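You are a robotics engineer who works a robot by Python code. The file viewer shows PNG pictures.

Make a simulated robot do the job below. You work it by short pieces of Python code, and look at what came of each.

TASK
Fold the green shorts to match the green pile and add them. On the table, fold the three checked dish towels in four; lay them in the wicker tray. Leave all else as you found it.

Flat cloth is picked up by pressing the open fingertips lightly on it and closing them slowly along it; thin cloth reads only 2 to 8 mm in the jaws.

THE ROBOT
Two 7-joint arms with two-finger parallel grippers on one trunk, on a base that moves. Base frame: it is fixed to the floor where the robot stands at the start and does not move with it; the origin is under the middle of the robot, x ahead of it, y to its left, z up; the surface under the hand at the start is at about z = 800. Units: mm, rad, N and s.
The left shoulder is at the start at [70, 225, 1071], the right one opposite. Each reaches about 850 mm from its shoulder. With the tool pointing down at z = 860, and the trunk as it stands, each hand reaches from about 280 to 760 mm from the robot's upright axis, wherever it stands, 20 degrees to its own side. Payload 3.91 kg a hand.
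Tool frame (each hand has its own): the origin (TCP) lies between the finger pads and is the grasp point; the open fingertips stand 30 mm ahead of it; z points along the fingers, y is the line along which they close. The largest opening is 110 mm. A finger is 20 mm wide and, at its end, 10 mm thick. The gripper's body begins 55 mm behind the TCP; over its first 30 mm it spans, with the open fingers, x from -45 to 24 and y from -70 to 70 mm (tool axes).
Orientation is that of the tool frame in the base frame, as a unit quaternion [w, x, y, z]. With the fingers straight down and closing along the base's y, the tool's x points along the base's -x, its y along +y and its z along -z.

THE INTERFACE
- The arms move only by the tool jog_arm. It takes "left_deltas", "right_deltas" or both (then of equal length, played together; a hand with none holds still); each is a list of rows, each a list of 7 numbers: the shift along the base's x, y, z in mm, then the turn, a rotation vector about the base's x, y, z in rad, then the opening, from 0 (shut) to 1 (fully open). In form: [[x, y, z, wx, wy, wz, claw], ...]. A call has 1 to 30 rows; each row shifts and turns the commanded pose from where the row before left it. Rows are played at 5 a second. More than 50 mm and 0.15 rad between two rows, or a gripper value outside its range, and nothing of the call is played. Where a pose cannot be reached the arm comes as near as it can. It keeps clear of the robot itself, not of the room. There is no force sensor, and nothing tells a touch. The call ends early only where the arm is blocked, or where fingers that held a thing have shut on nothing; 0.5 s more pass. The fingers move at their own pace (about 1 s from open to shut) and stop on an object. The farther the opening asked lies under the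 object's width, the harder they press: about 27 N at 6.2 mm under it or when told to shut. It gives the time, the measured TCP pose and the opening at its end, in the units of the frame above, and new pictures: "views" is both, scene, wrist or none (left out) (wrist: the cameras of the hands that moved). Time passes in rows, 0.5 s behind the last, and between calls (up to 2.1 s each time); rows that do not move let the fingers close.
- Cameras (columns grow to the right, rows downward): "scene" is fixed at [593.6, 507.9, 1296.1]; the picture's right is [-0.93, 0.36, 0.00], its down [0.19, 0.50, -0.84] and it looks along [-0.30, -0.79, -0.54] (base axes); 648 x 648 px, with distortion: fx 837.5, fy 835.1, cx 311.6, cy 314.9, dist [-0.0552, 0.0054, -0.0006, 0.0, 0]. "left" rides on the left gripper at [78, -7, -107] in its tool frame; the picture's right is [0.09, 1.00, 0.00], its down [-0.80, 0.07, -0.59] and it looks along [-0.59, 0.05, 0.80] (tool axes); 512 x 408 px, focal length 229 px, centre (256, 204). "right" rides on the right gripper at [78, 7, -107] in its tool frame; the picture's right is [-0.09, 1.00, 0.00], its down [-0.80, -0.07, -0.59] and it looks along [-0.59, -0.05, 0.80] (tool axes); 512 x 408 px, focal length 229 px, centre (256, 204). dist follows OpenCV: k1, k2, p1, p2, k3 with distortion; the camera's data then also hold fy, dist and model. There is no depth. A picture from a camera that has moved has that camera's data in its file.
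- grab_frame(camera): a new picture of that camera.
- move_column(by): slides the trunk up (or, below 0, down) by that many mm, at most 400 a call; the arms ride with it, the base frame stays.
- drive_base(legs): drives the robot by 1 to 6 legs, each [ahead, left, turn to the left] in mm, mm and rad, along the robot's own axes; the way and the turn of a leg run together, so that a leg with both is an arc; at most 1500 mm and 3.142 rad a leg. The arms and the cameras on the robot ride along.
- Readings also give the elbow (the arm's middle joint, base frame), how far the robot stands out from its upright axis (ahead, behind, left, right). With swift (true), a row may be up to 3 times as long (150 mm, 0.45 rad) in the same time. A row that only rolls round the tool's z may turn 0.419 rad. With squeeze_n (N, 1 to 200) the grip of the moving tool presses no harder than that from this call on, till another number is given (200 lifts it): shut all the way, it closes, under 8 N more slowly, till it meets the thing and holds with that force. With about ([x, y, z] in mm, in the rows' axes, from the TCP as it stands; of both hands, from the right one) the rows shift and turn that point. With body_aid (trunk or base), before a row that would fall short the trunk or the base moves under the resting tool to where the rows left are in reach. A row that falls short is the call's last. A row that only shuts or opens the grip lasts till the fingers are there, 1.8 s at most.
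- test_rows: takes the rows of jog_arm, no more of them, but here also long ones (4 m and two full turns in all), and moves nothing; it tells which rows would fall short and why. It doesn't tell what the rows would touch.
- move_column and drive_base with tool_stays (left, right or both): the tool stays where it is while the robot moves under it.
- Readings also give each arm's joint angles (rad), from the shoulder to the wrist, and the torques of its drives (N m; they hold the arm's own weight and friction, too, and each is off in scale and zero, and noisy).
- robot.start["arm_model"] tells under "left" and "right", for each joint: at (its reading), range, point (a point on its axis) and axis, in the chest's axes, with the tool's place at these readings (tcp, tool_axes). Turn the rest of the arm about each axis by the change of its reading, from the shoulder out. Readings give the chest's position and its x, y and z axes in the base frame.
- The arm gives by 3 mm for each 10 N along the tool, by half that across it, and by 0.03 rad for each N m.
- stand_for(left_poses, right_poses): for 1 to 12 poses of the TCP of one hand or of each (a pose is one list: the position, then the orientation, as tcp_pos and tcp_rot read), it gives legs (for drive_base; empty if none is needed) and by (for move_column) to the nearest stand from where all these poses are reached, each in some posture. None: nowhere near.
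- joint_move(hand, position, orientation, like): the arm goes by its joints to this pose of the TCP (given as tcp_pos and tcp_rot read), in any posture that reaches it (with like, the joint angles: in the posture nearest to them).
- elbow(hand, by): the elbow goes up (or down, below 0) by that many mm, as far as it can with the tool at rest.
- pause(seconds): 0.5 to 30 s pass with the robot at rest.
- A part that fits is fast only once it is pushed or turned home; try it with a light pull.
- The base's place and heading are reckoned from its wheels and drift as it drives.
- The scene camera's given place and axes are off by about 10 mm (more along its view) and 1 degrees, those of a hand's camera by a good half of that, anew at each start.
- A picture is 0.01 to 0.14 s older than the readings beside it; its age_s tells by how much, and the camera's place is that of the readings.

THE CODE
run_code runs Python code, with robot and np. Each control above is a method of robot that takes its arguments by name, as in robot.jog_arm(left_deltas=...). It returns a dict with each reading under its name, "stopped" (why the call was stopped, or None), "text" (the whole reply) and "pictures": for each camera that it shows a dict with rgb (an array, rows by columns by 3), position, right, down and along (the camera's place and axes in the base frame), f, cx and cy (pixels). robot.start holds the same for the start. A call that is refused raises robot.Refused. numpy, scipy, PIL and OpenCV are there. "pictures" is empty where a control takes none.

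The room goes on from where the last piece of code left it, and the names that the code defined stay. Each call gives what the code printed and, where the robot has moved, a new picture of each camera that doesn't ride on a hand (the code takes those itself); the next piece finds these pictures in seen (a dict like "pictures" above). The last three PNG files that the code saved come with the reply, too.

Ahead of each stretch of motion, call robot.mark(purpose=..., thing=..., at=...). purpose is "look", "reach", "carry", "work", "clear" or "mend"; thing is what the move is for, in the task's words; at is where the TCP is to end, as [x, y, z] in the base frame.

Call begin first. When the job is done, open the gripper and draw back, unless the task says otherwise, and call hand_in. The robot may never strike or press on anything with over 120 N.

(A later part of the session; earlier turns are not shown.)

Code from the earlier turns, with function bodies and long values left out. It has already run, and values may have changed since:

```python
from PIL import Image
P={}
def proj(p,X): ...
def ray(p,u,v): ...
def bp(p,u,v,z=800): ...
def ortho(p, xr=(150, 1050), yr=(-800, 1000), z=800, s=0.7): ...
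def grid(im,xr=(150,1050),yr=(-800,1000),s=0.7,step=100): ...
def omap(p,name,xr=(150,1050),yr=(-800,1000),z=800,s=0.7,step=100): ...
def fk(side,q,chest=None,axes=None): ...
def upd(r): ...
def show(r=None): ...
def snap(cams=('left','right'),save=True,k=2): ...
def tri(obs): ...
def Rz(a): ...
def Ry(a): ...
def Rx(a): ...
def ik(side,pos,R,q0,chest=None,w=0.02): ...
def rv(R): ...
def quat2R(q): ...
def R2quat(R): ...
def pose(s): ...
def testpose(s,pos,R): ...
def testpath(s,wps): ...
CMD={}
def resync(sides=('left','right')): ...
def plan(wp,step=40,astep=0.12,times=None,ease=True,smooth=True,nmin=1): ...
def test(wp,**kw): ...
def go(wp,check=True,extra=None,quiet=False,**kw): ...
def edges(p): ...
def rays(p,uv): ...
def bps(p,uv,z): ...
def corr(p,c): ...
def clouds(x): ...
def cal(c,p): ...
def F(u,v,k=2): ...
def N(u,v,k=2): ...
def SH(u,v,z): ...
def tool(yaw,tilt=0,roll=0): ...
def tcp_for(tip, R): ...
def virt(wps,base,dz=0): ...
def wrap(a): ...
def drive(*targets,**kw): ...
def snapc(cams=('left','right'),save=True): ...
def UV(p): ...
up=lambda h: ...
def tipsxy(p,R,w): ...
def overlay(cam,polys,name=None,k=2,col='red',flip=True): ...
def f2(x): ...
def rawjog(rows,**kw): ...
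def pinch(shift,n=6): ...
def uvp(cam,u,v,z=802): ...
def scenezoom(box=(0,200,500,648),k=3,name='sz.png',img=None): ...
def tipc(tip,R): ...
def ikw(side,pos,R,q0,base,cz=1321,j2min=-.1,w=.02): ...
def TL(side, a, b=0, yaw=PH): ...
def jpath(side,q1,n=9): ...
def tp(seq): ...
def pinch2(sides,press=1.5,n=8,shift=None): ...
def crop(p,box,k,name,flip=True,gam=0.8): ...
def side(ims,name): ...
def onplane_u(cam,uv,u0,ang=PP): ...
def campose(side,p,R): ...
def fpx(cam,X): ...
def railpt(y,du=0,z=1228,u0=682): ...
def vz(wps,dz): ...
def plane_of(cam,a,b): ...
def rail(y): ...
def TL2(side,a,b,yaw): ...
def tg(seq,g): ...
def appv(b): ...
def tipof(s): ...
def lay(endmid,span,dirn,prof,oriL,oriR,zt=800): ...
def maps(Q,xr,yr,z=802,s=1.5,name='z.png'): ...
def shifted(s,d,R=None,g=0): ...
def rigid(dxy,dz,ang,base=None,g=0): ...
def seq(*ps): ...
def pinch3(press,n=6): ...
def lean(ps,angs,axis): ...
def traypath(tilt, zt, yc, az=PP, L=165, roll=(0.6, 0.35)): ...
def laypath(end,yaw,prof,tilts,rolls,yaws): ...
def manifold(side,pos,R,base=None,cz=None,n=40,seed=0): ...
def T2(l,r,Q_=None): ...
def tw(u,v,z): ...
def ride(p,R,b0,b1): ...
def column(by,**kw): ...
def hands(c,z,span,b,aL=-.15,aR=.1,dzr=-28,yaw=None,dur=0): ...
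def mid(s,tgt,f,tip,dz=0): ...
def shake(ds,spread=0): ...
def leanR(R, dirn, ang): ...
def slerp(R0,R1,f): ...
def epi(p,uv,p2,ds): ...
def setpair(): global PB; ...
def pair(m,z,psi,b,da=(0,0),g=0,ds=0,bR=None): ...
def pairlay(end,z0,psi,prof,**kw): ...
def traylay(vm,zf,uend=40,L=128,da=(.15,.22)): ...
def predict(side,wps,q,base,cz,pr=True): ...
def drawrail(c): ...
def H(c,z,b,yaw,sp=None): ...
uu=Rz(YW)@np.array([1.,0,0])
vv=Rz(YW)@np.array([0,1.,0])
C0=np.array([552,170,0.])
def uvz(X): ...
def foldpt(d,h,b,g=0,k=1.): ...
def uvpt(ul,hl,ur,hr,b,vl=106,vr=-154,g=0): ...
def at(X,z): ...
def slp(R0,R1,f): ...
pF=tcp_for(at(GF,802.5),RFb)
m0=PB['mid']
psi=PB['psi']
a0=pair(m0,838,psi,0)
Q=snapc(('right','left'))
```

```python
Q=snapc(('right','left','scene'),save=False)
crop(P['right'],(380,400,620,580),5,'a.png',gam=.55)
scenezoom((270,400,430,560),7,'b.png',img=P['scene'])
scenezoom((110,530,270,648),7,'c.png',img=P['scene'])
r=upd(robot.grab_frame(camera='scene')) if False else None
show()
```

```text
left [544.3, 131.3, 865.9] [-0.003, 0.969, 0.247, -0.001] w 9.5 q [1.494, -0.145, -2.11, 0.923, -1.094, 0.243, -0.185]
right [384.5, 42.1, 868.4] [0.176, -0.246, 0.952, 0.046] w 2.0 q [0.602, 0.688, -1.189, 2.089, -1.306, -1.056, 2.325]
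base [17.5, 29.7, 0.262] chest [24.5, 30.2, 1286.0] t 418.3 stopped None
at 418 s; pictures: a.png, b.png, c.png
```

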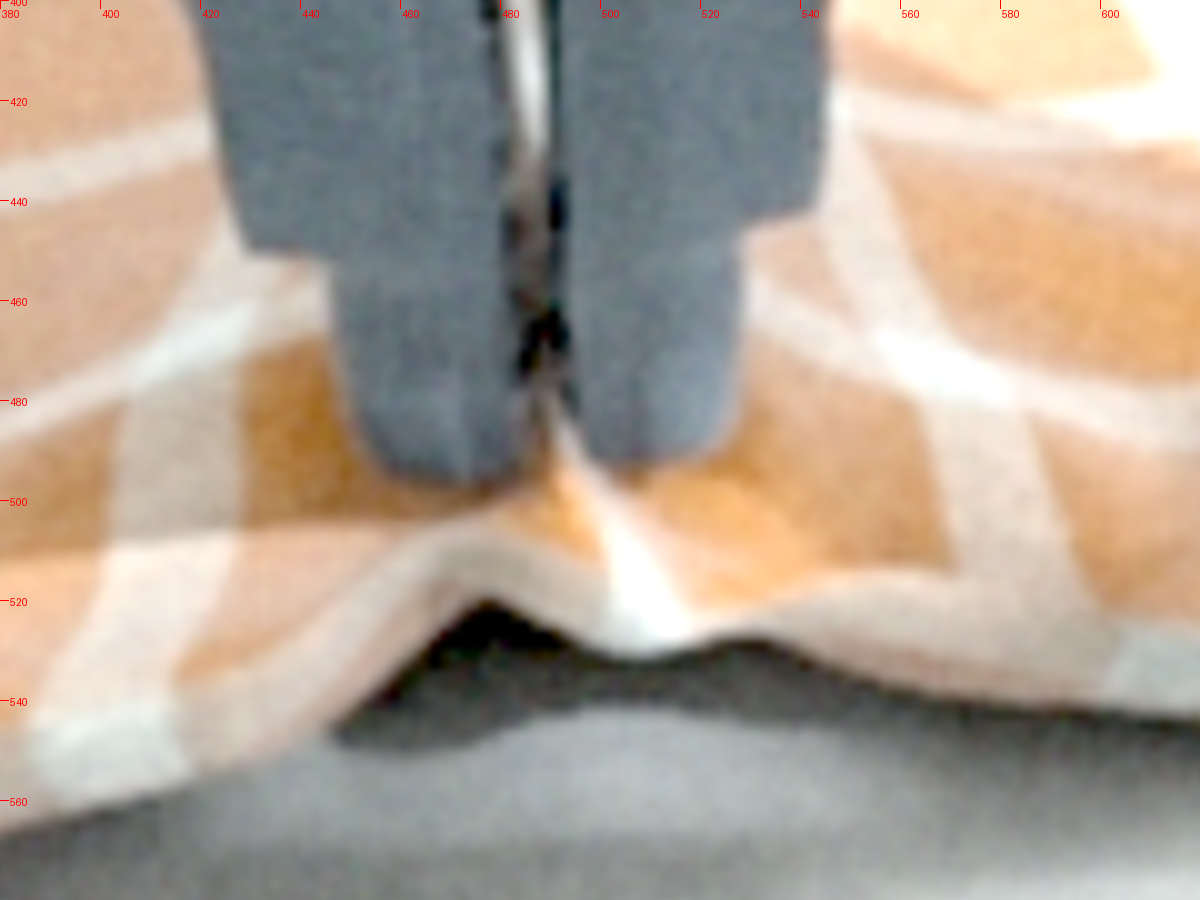

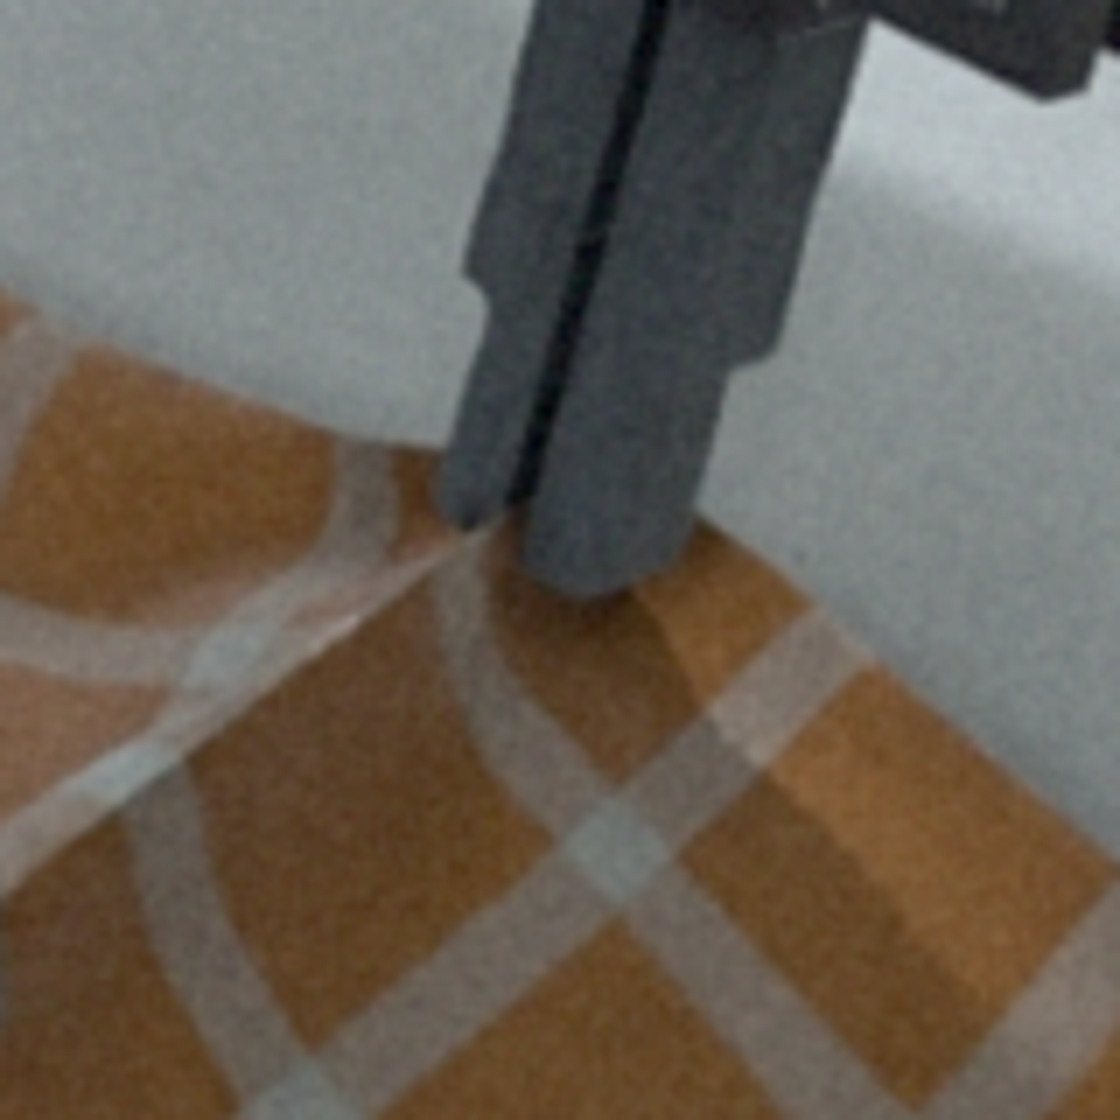

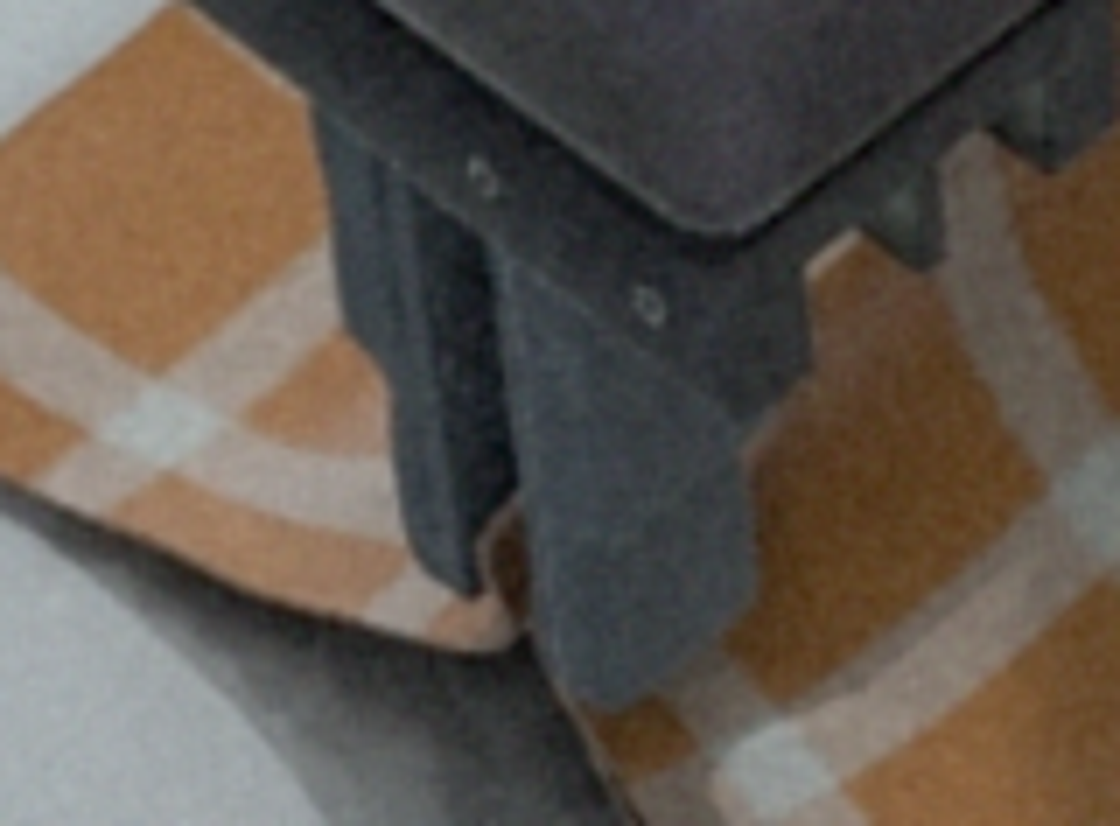

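```python
A1=[pair(m0+np.array([5,-3,0]),878,psi+.04,0),pair(m0+np.array([35,-18,0]),945,psi+.3,.1)]
print(test(seq(*A1),step=22))
go(seq(pair(m0+np.array([12,-6,0]),895,psi+.1,.02)),step=20)
Q=snapc(('right','left','scene'))
```

```text
7 rows: every row is in reach
left 5 rows; at [552.3 132.6 923. ] err [ 0.2 -0.   0.1] rot [0.003 0.007 0.003] w 9.5 q [1.595, -0.086, -2.018, 1.014, -1.176, 0.255, -0.082]
right 5 rows; at [401.7  28.  925. ] err [-0.  -1.7 -0.1] rot [0.008 0.002 0.005] w 2.0 q [0.935, 0.759, -1.335, 2.211, -1.442, -0.81, 2.505]
at 420 s; pictures: scene, right.png, left.png, scene.png
```

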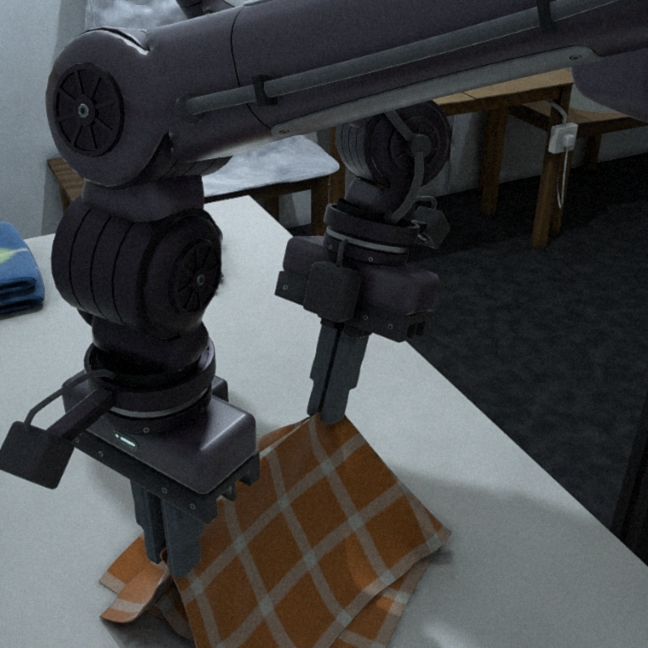

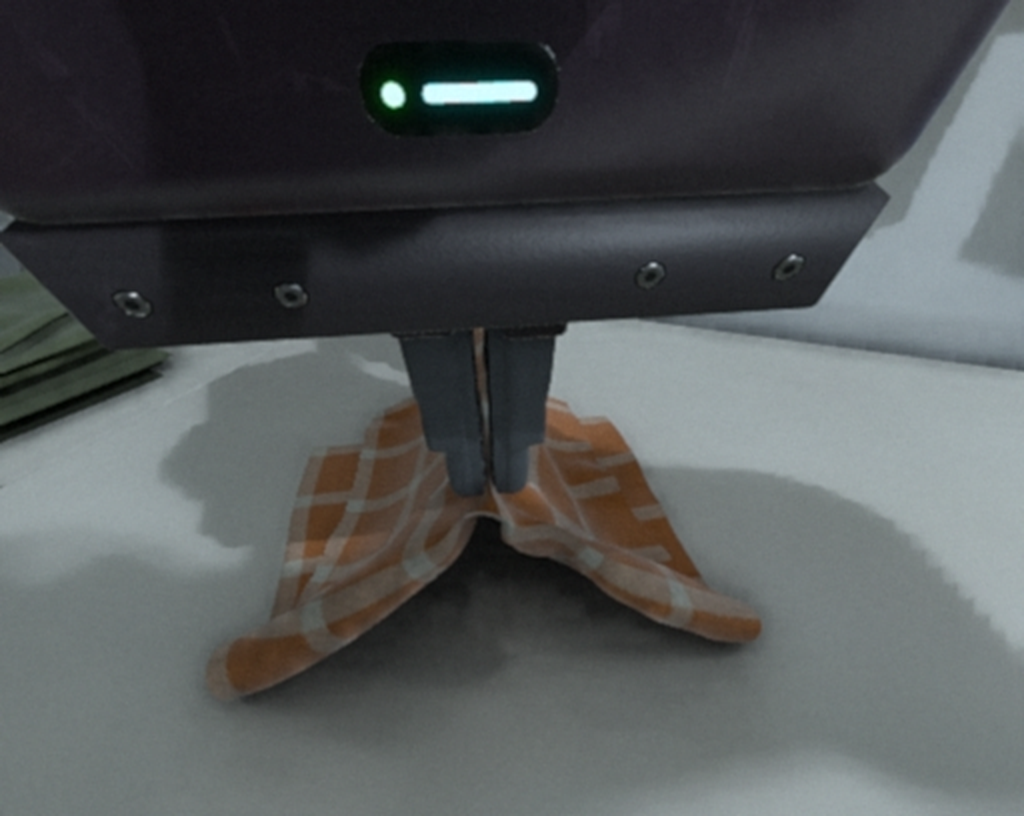

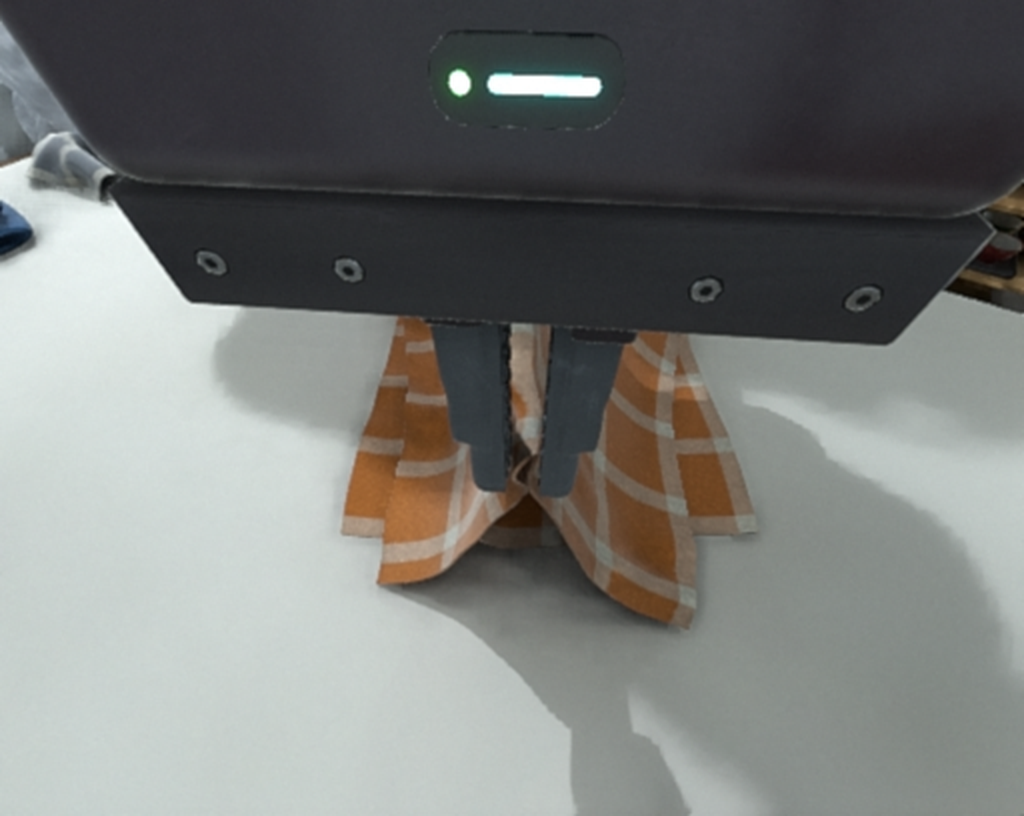

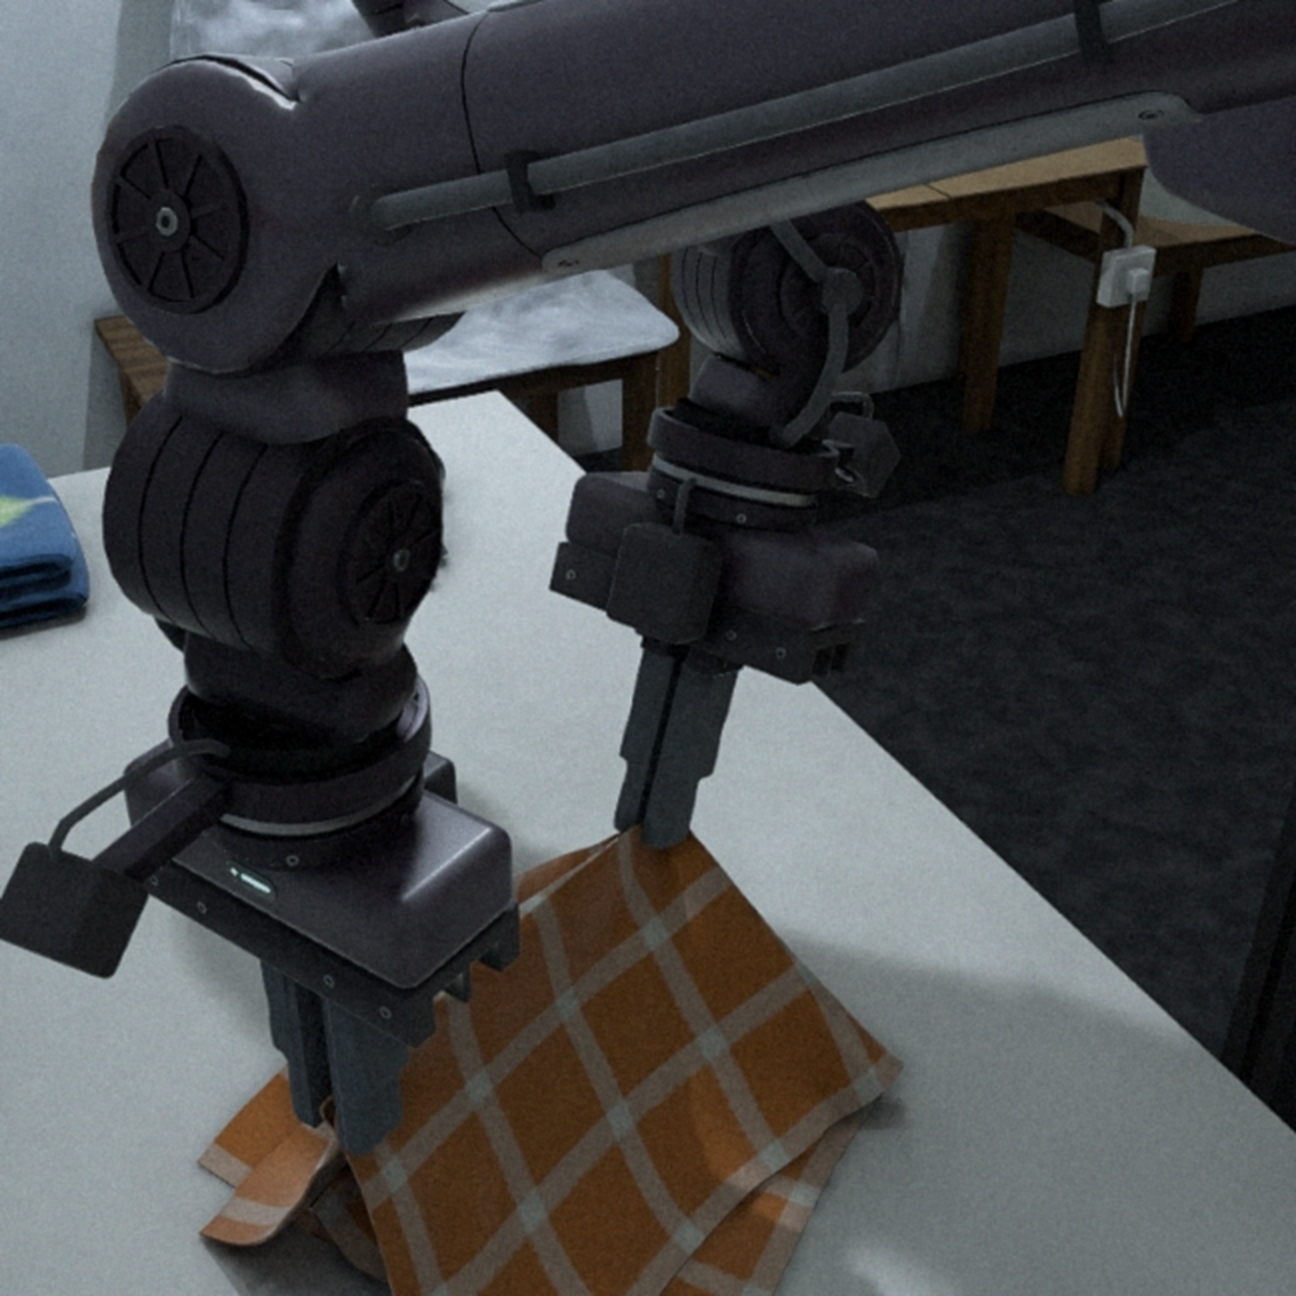

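```python
Q=snapc(('right','left','scene'),save=False)
crop(P['left'],(320,400,780,650),3,'a.png',gam=.45)
a=P['scene']['rgb'].astype(float); sub=a[520:648,80:260]; I=Image.fromarray((255*np.clip(sub/170,0,1)**.55).astype('u1')).resize((180*7,128*7),Image.BICUBIC); I.save('b.png')
crop(P['right'],(180,380,800,720),2,'c.png',gam=.45)
for n,px,z in [('low R',(342,533),802),('low L',(757,533),802),('top R',(377,583),812),('top L',(688,629),808),('low mid',(515,547),802)]: print(n,uvz(bp(Q['left'],*F(*px),z=z)))
print(uvz(tipof('left')),uvz(tipof('right')))
```

```text
low R [ -12. -127.  802.]
low L [-53.  81. 802.]
top R [ 10. -96. 812.]
top L [  1.  44. 808.]
low mid [-22. -38. 802.]
[-18. -33. 893.] [-189.  -51.  897.]
at 420 s; pictures: a.png, b.png, c.png
```

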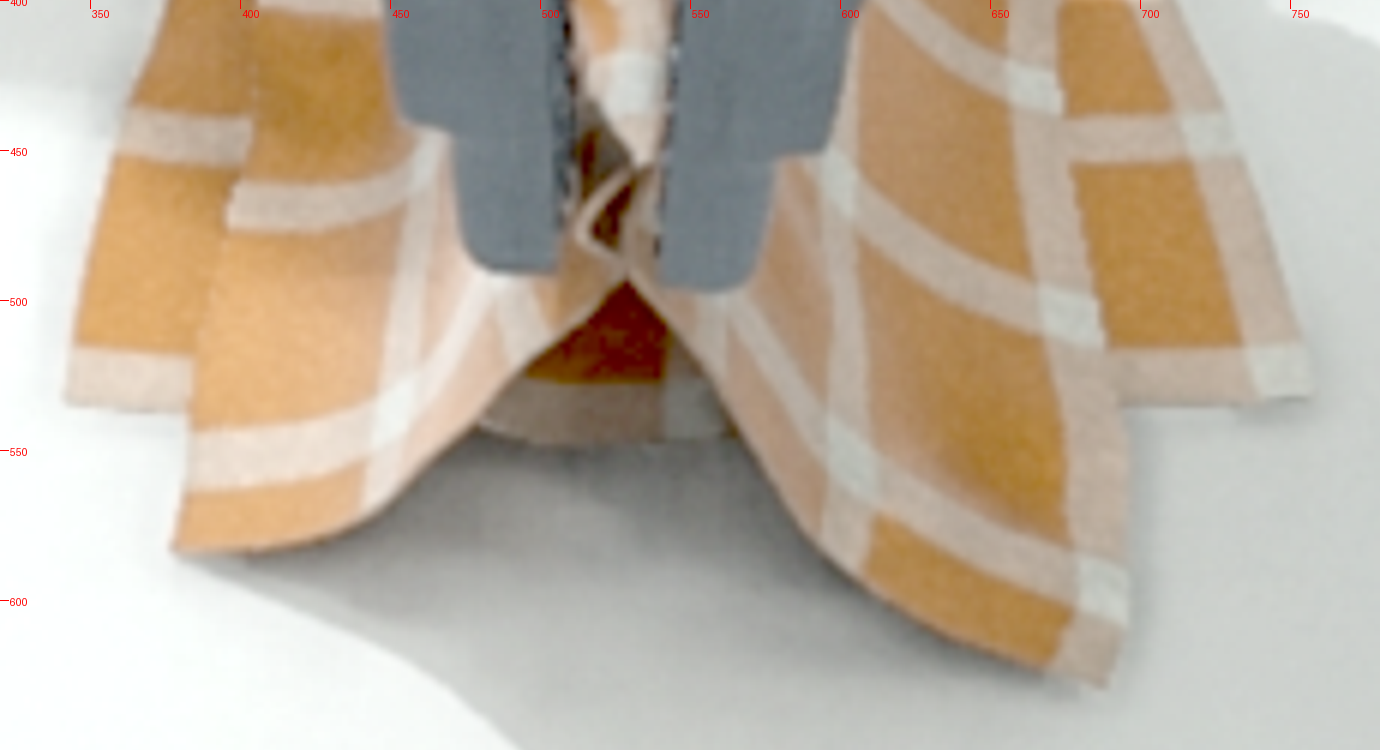

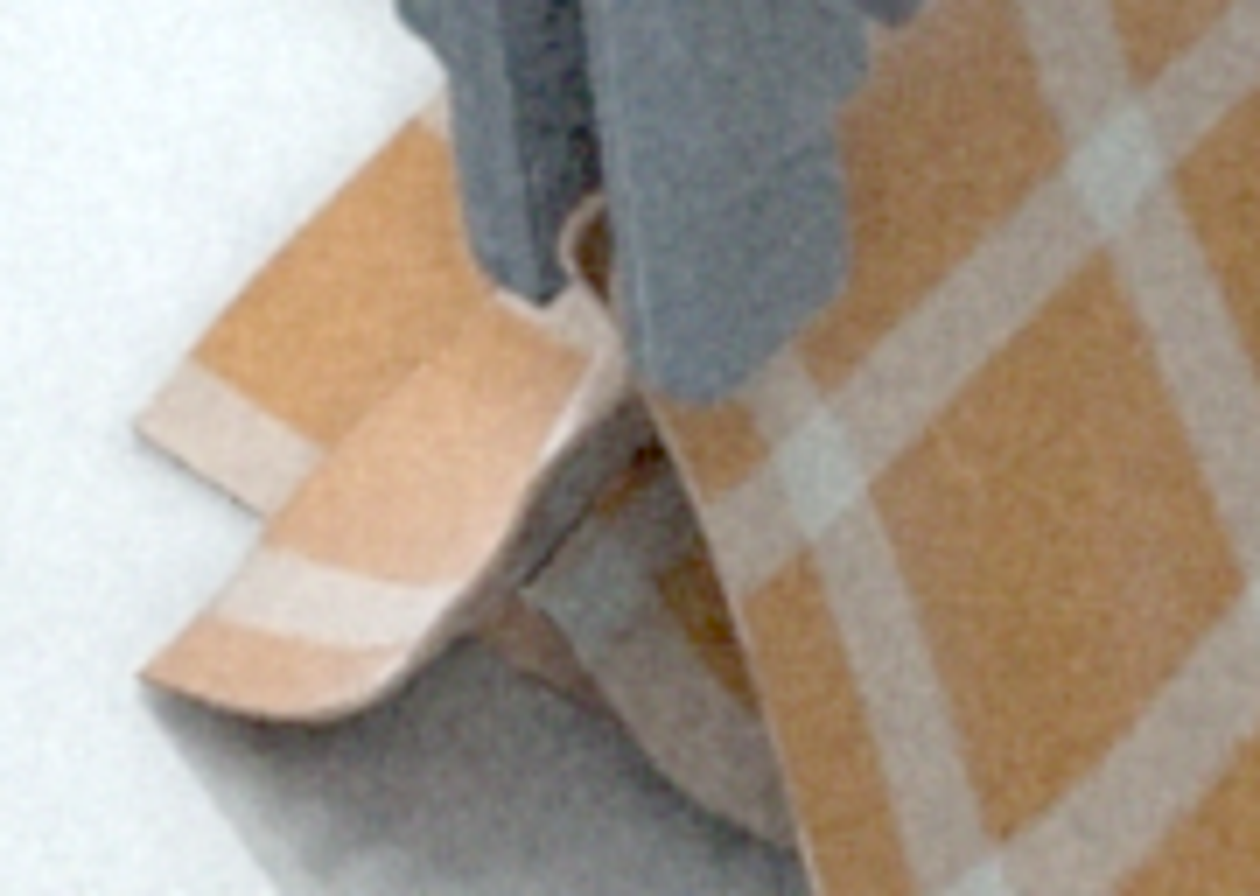

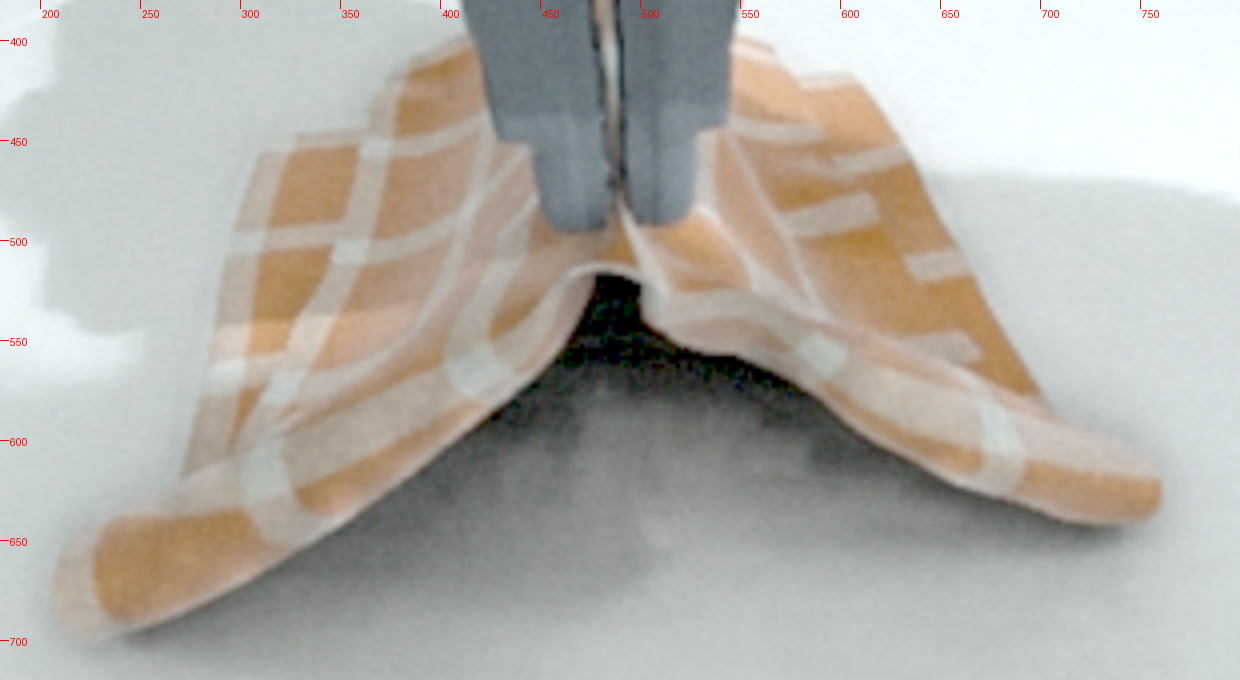

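```python
def T3(l=None,r=None,s=None):
    ob=[]
    if l: ob.append((Q['left'],*F(*l)))
    if r: ob.append((Q['right'],*F(*r)))
    if s: ob.append((Q['scene'],s[0]/2,s[1]/2))
    X,e=tri(ob); return X.round(1),round(float(np.abs(e).max()),1)
for n,k in [('top R',dict(l=(377,583),s=(201,1233))),('top R',dict(l=(377,583),r=(570,403))),('low R',dict(l=(342,533),s=(197,1162))),('low R',dict(l=(342,533),r=(608,420))),('low L',dict(l=(757,533),r=(310,456))),('top L',dict(l=(688,629),r=(328,447))),('spine L',dict(r=(210,680),s=(902,1065)))]:
    X,e=T3(**k); print(n,X,uvz(X),e)
print(uvz(bp(Q['right'],*F(762,630),z=812)))
```

```text
top R [606.1  93.2 817.8] [ 11. -93. 818.] 1.7
top R [607.5  84.  798.4] [   7. -102.  798.] 1.2
low R [602.3  63.9 821.2] [  -7. -117.  821.] 1.1
low R [602.3  49.2 796.1] [ -14. -130.  796.] 0.5
low L [462.3 217.5 795.9] [-56.  85. 796.] 1.0
top L [503.9 227.8 769.7] [-15.  74. 770.] 18.6
spine L [335.  110.3 820.9] [-219.   52.  821.] 3.0
[-195. -164.  812.]
at 420 s; pictures: none, as the robot has not moved
```

```python
def shift(p,dl,dr): return {'left':(p['left'][0]+dl,p['left'][1],p['left'][2]),'right':(p['right'][0]+dr,p['right'][1],p['right'][2])}
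b1=shift(pair(m0,835,psi,0),-3*uu+6*vv,-2*uu+0*vv)
robot.mark(purpose='mend',thing='orange checked dish towel',at=[float(x) for x in b1['left'][0]-up(22)])
go(seq(b1),step=14)
Q=snapc(('right','left','scene'))
```

```text
left 6 rows; at [539.1 134.7 862.6] err [-0.3  0.1 -0.3] rot [-0.005 -0.003  0.005] w 9.5 q [1.492, -0.108, -2.096, 0.974, -1.084, 0.211, -0.171]
right 6 rows; at [382.3  41.  865.2] err [-1.  -1.5  0.1] rot [ 0.004 -0.     0.008] w 2.0 q [0.902, 0.709, -1.529, 2.101, -1.19, -0.942, 2.47]
at 422 s; pictures: scene, right.png, left.png, scene.png
```

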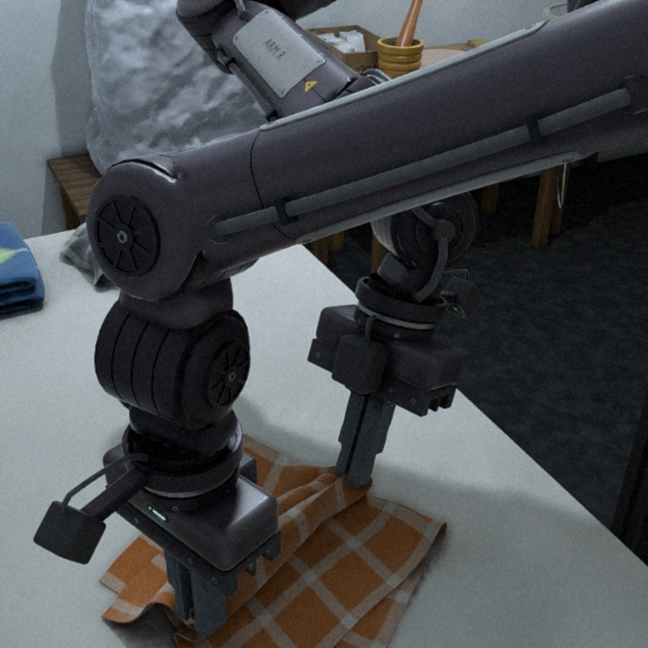

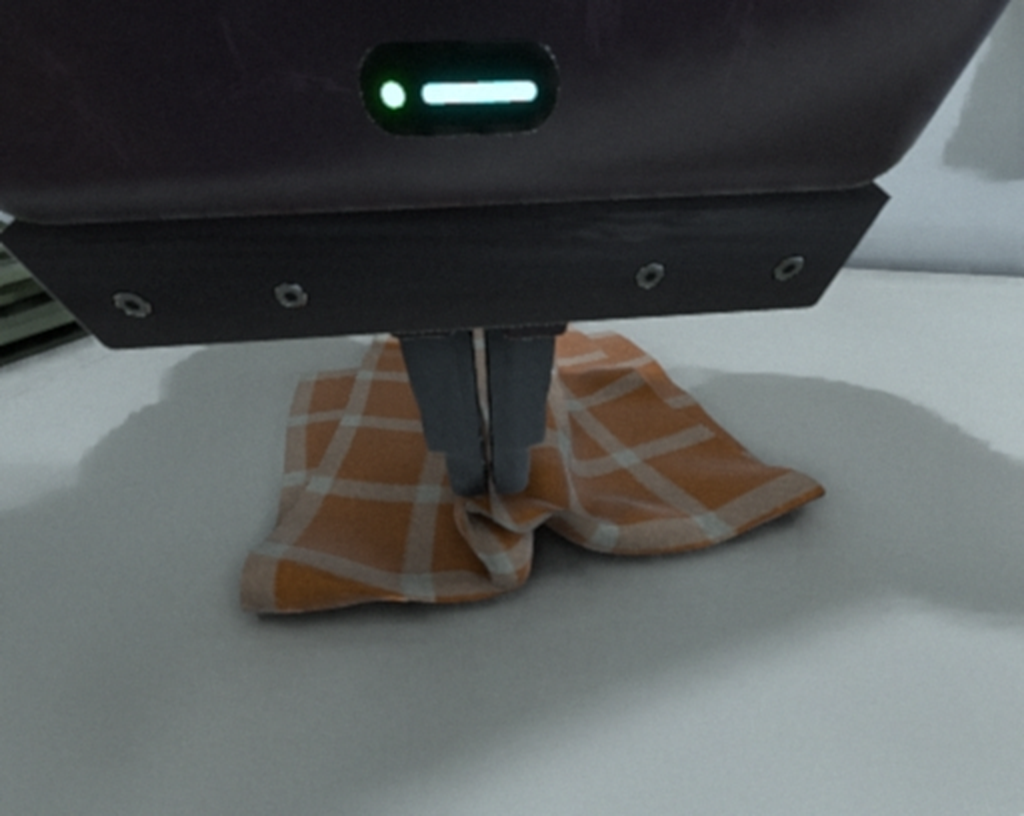

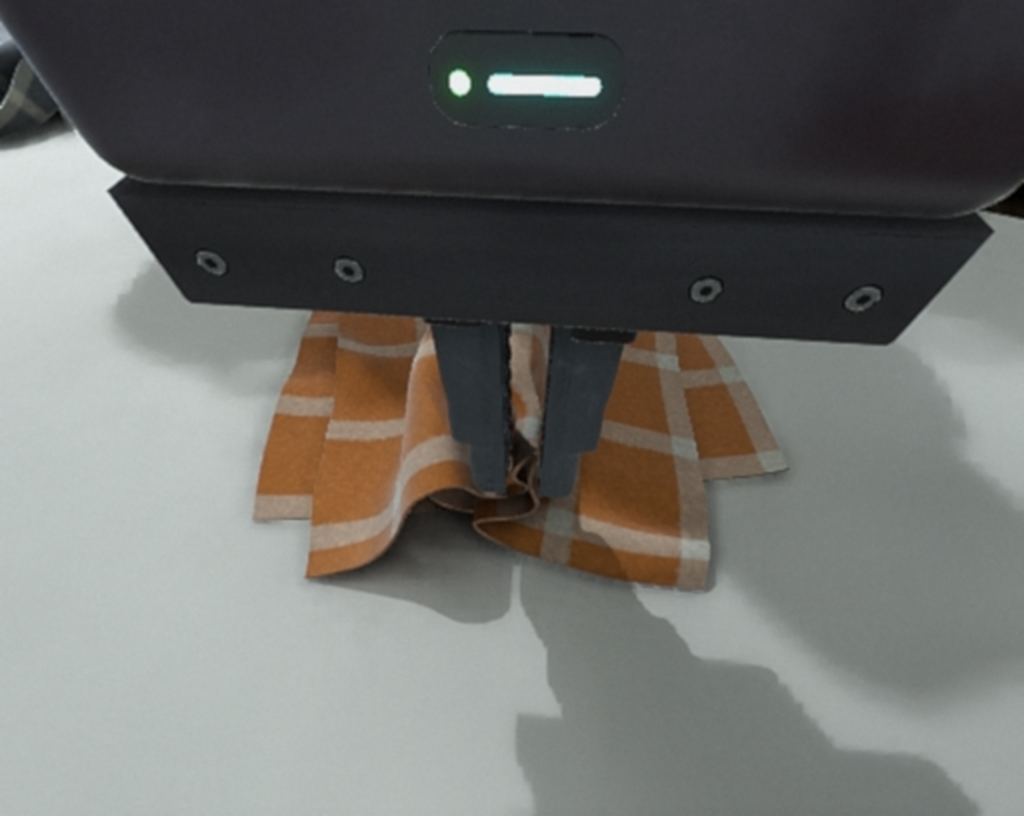

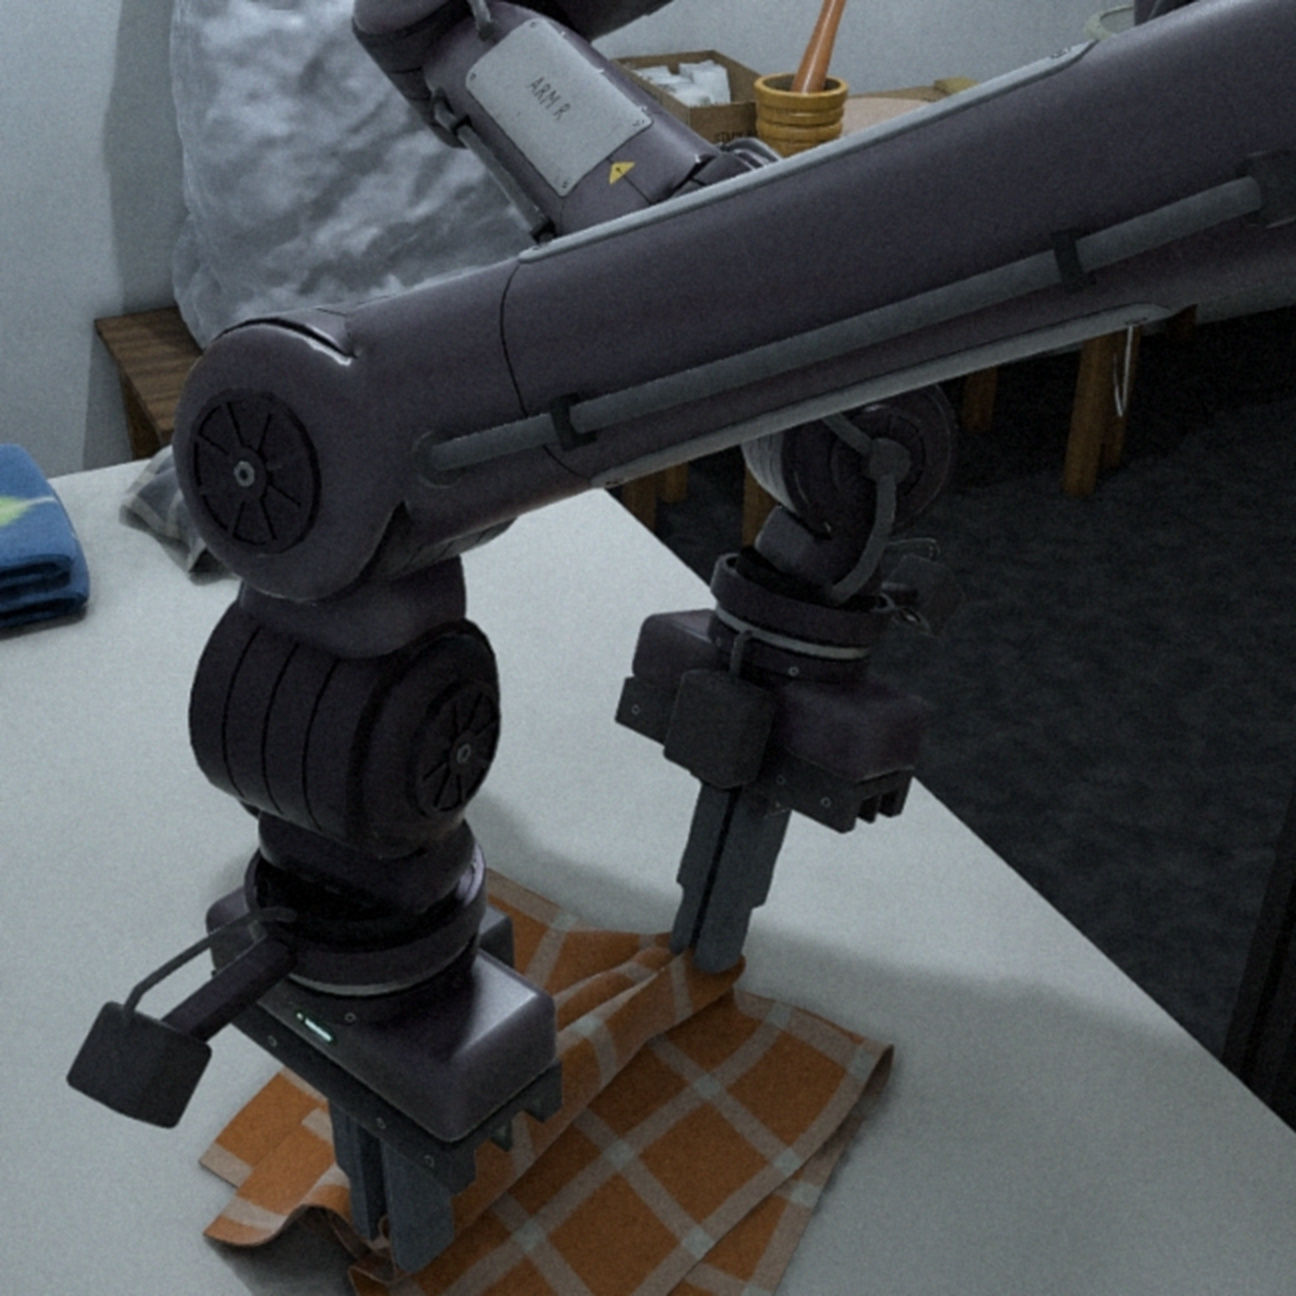

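```python
def tipuv(s,u,v,z,R=None,g=0):
    R=CMD[s][1] if R is None else R; return (tipc(C0+u*uu+v*vv+up(z),R),R,g)
print(uvz(tipof('left')),uvz(tipof('right')))
c1={'left':[tipuv('left',-27,-34,890),tipuv('left',-31,-66,908)],'right':[tipuv('right',-197,-40,872),tipuv('right',-197,-50,882)]}
print(test(c1,step=16))
robot.mark(purpose='mend',thing='orange checked dish towel',at=[float(x) for x in c1['left'][-1][0]])
go(c1,step=16)
Q=snapc(('right','left','scene'))
```

```text
[-28. -25. 833.] [-199.  -31.  837.]
7 rows: every row is in reach
left 7 rows; at [556.8  97.8 937.6] err [ 0.4  0.6 -0.4] rot [-0.005 -0.003  0.005] w 9.5 q [1.613, -0.202, -2.028, 0.916, -1.208, 0.309, -0.157]
right 7 rows; at [393.6  25.2 909.9] err [-0.2 -1.4 -0.2] rot [ 0.006 -0.002  0.002] w 2.0 q [1.098, 0.756, -1.583, 2.211, -1.312, -0.813, 2.656]
at 424 s; pictures: scene, right.png, left.png, scene.png
```

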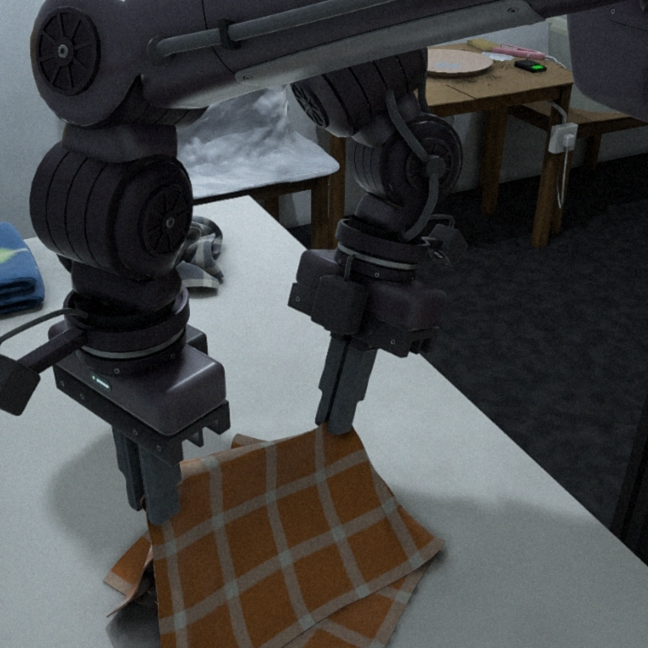

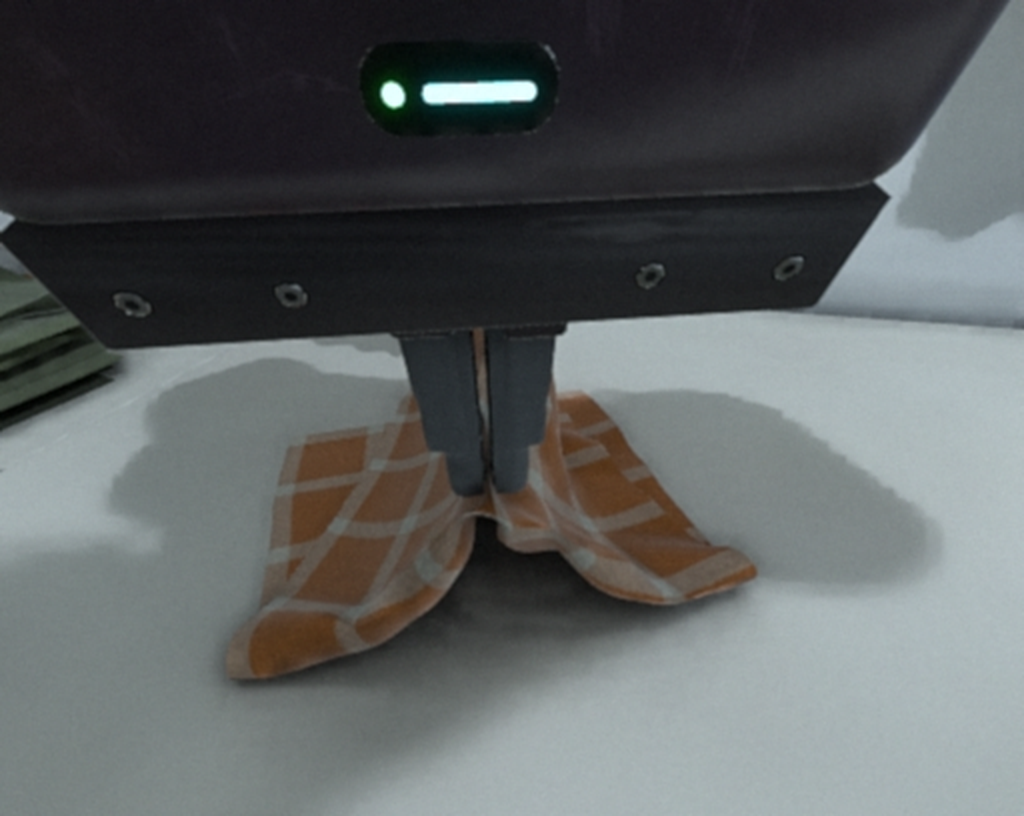

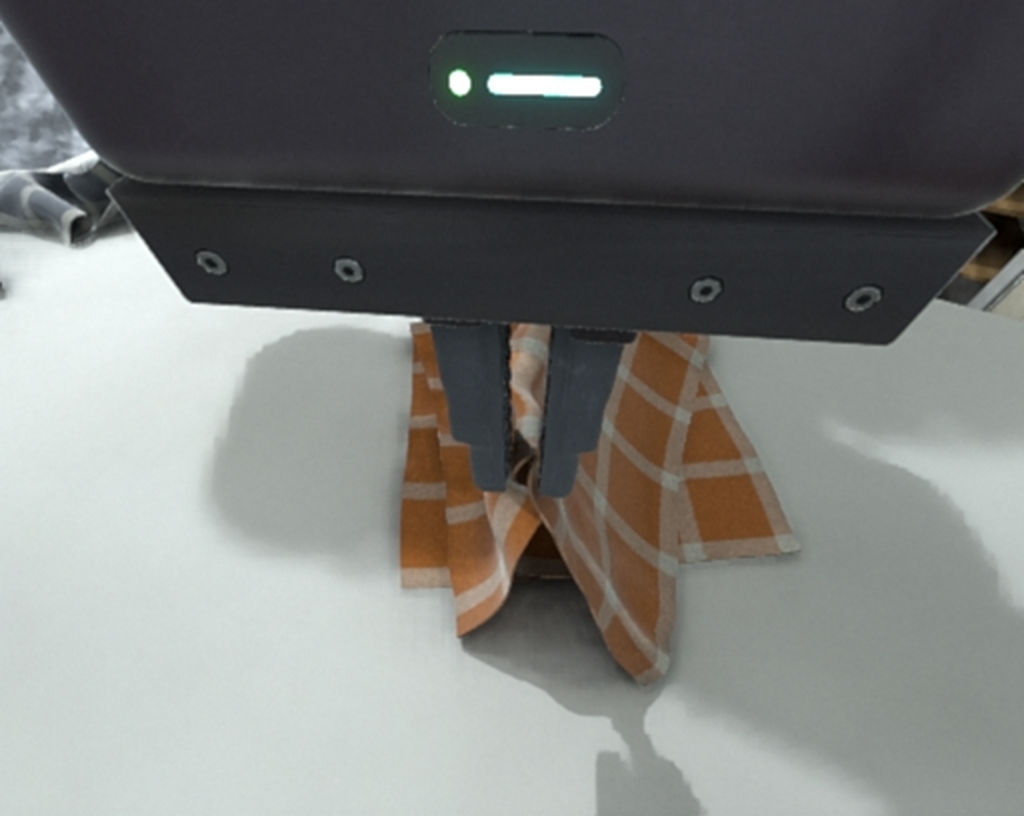

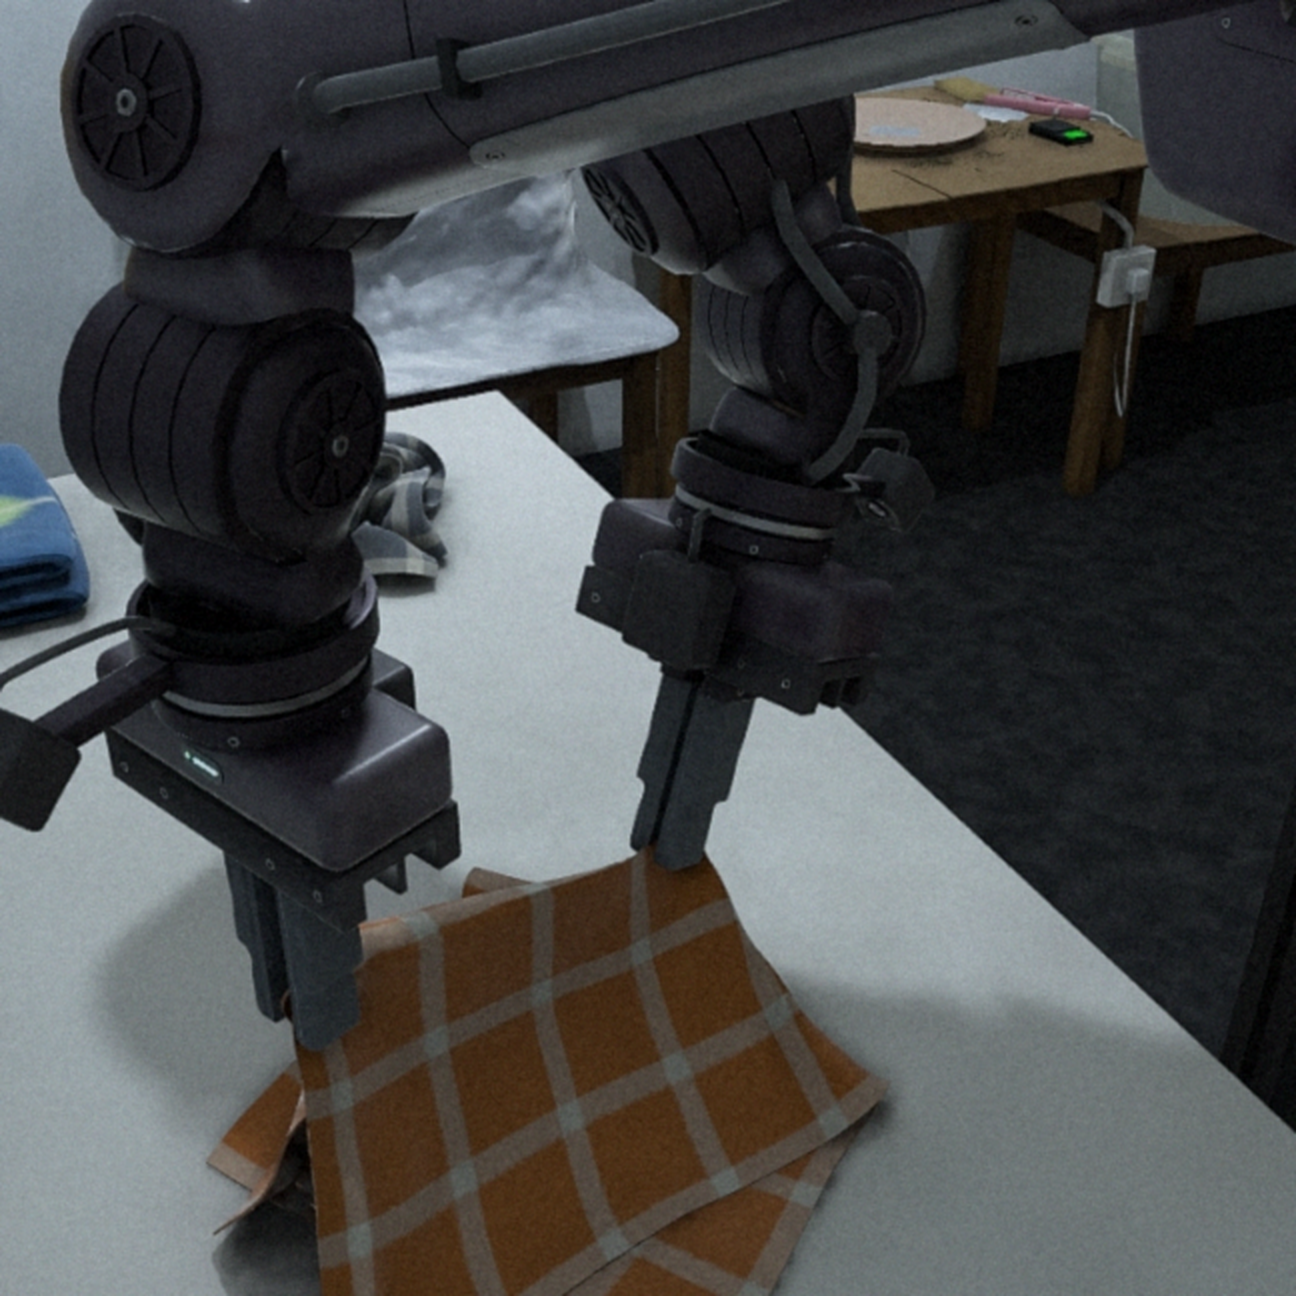

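```python
for n,px,z in [('top R',(459,636),803),('low R',(402,586),801),('top s8 edge',(446,515),806),('low s2 edge',(402,490),802),('top s7',(440,438),806),('low s3',(409,423),802),('low L',(800,549),801)]: print(n,uvz(bp(Q['left'],*F(*px),z=z)))
for n,px,z in [('spine R',(756,571),812),('spine L',(228,665),815),('top s6 edge',(660,507),808),('low R',(583,392),801)]: print(n,uvz(bp(Q['right'],*F(*px),z=z)))
X,e=T3(l=(459,636),s=(213,1233)); print(uvz(X),e); X,e=T3(l=(402,586),s=(206,1162)); print(uvz(X),e)
```

```text
top R [  5. -92. 803.]
low R [ -15. -126.  801.]
top s8 edge [ -53. -109.  806.]
low s2 edge [ -68. -139.  802.]
top s7 [-103. -123.  806.]
low s3 [-115. -146.  802.]
low L [-55.  81. 801.]
spine R [-198. -162.  812.]
spine L [-217.   49.  815.]
top s6 edge [-152. -137.  808.]
low R [ -21. -127.  801.]
[  7. -90. 817.] 0.7
[ -13. -123.  811.] 1.0
at 424 s; pictures: none, as the robot has not moved
```

```python
c2={'left':[tipuv('left',-36,-74,927),tipuv('left',-42,-106,928)],'right':[tipuv('right',-198,-54,886),tipuv('right',-200,-62,886)]}
for a,b in zip(c2['left'],c2['right']): print(np.linalg.norm(a[0]+30*a[1][:,2]-b[0]-30*b[1][:,2]))
print(test(c2,step=14))
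go(c2,step=14)
Q=snapc(('right','left','scene'))
```

```text
168.30032679706835
169.30445948054648
5 rows: every row is in reach
left 5 rows; at [565.5  58.4 957.8] err [-0.5  1.6 -0.2] rot [-0.002  0.001  0.005] w 9.5 q [1.625, -0.358, -2.046, 0.737, -1.257, 0.393, -0.182]
right 5 rows; at [396.6  13.1 913.9] err [-0.3 -1.5 -0.2] rot [ 0.006 -0.004  0.002] w 2.0 q [1.098, 0.808, -1.571, 2.239, -1.297, -0.801, 2.621]
at 425 s; pictures: scene, right.png, left.png, scene.png
```

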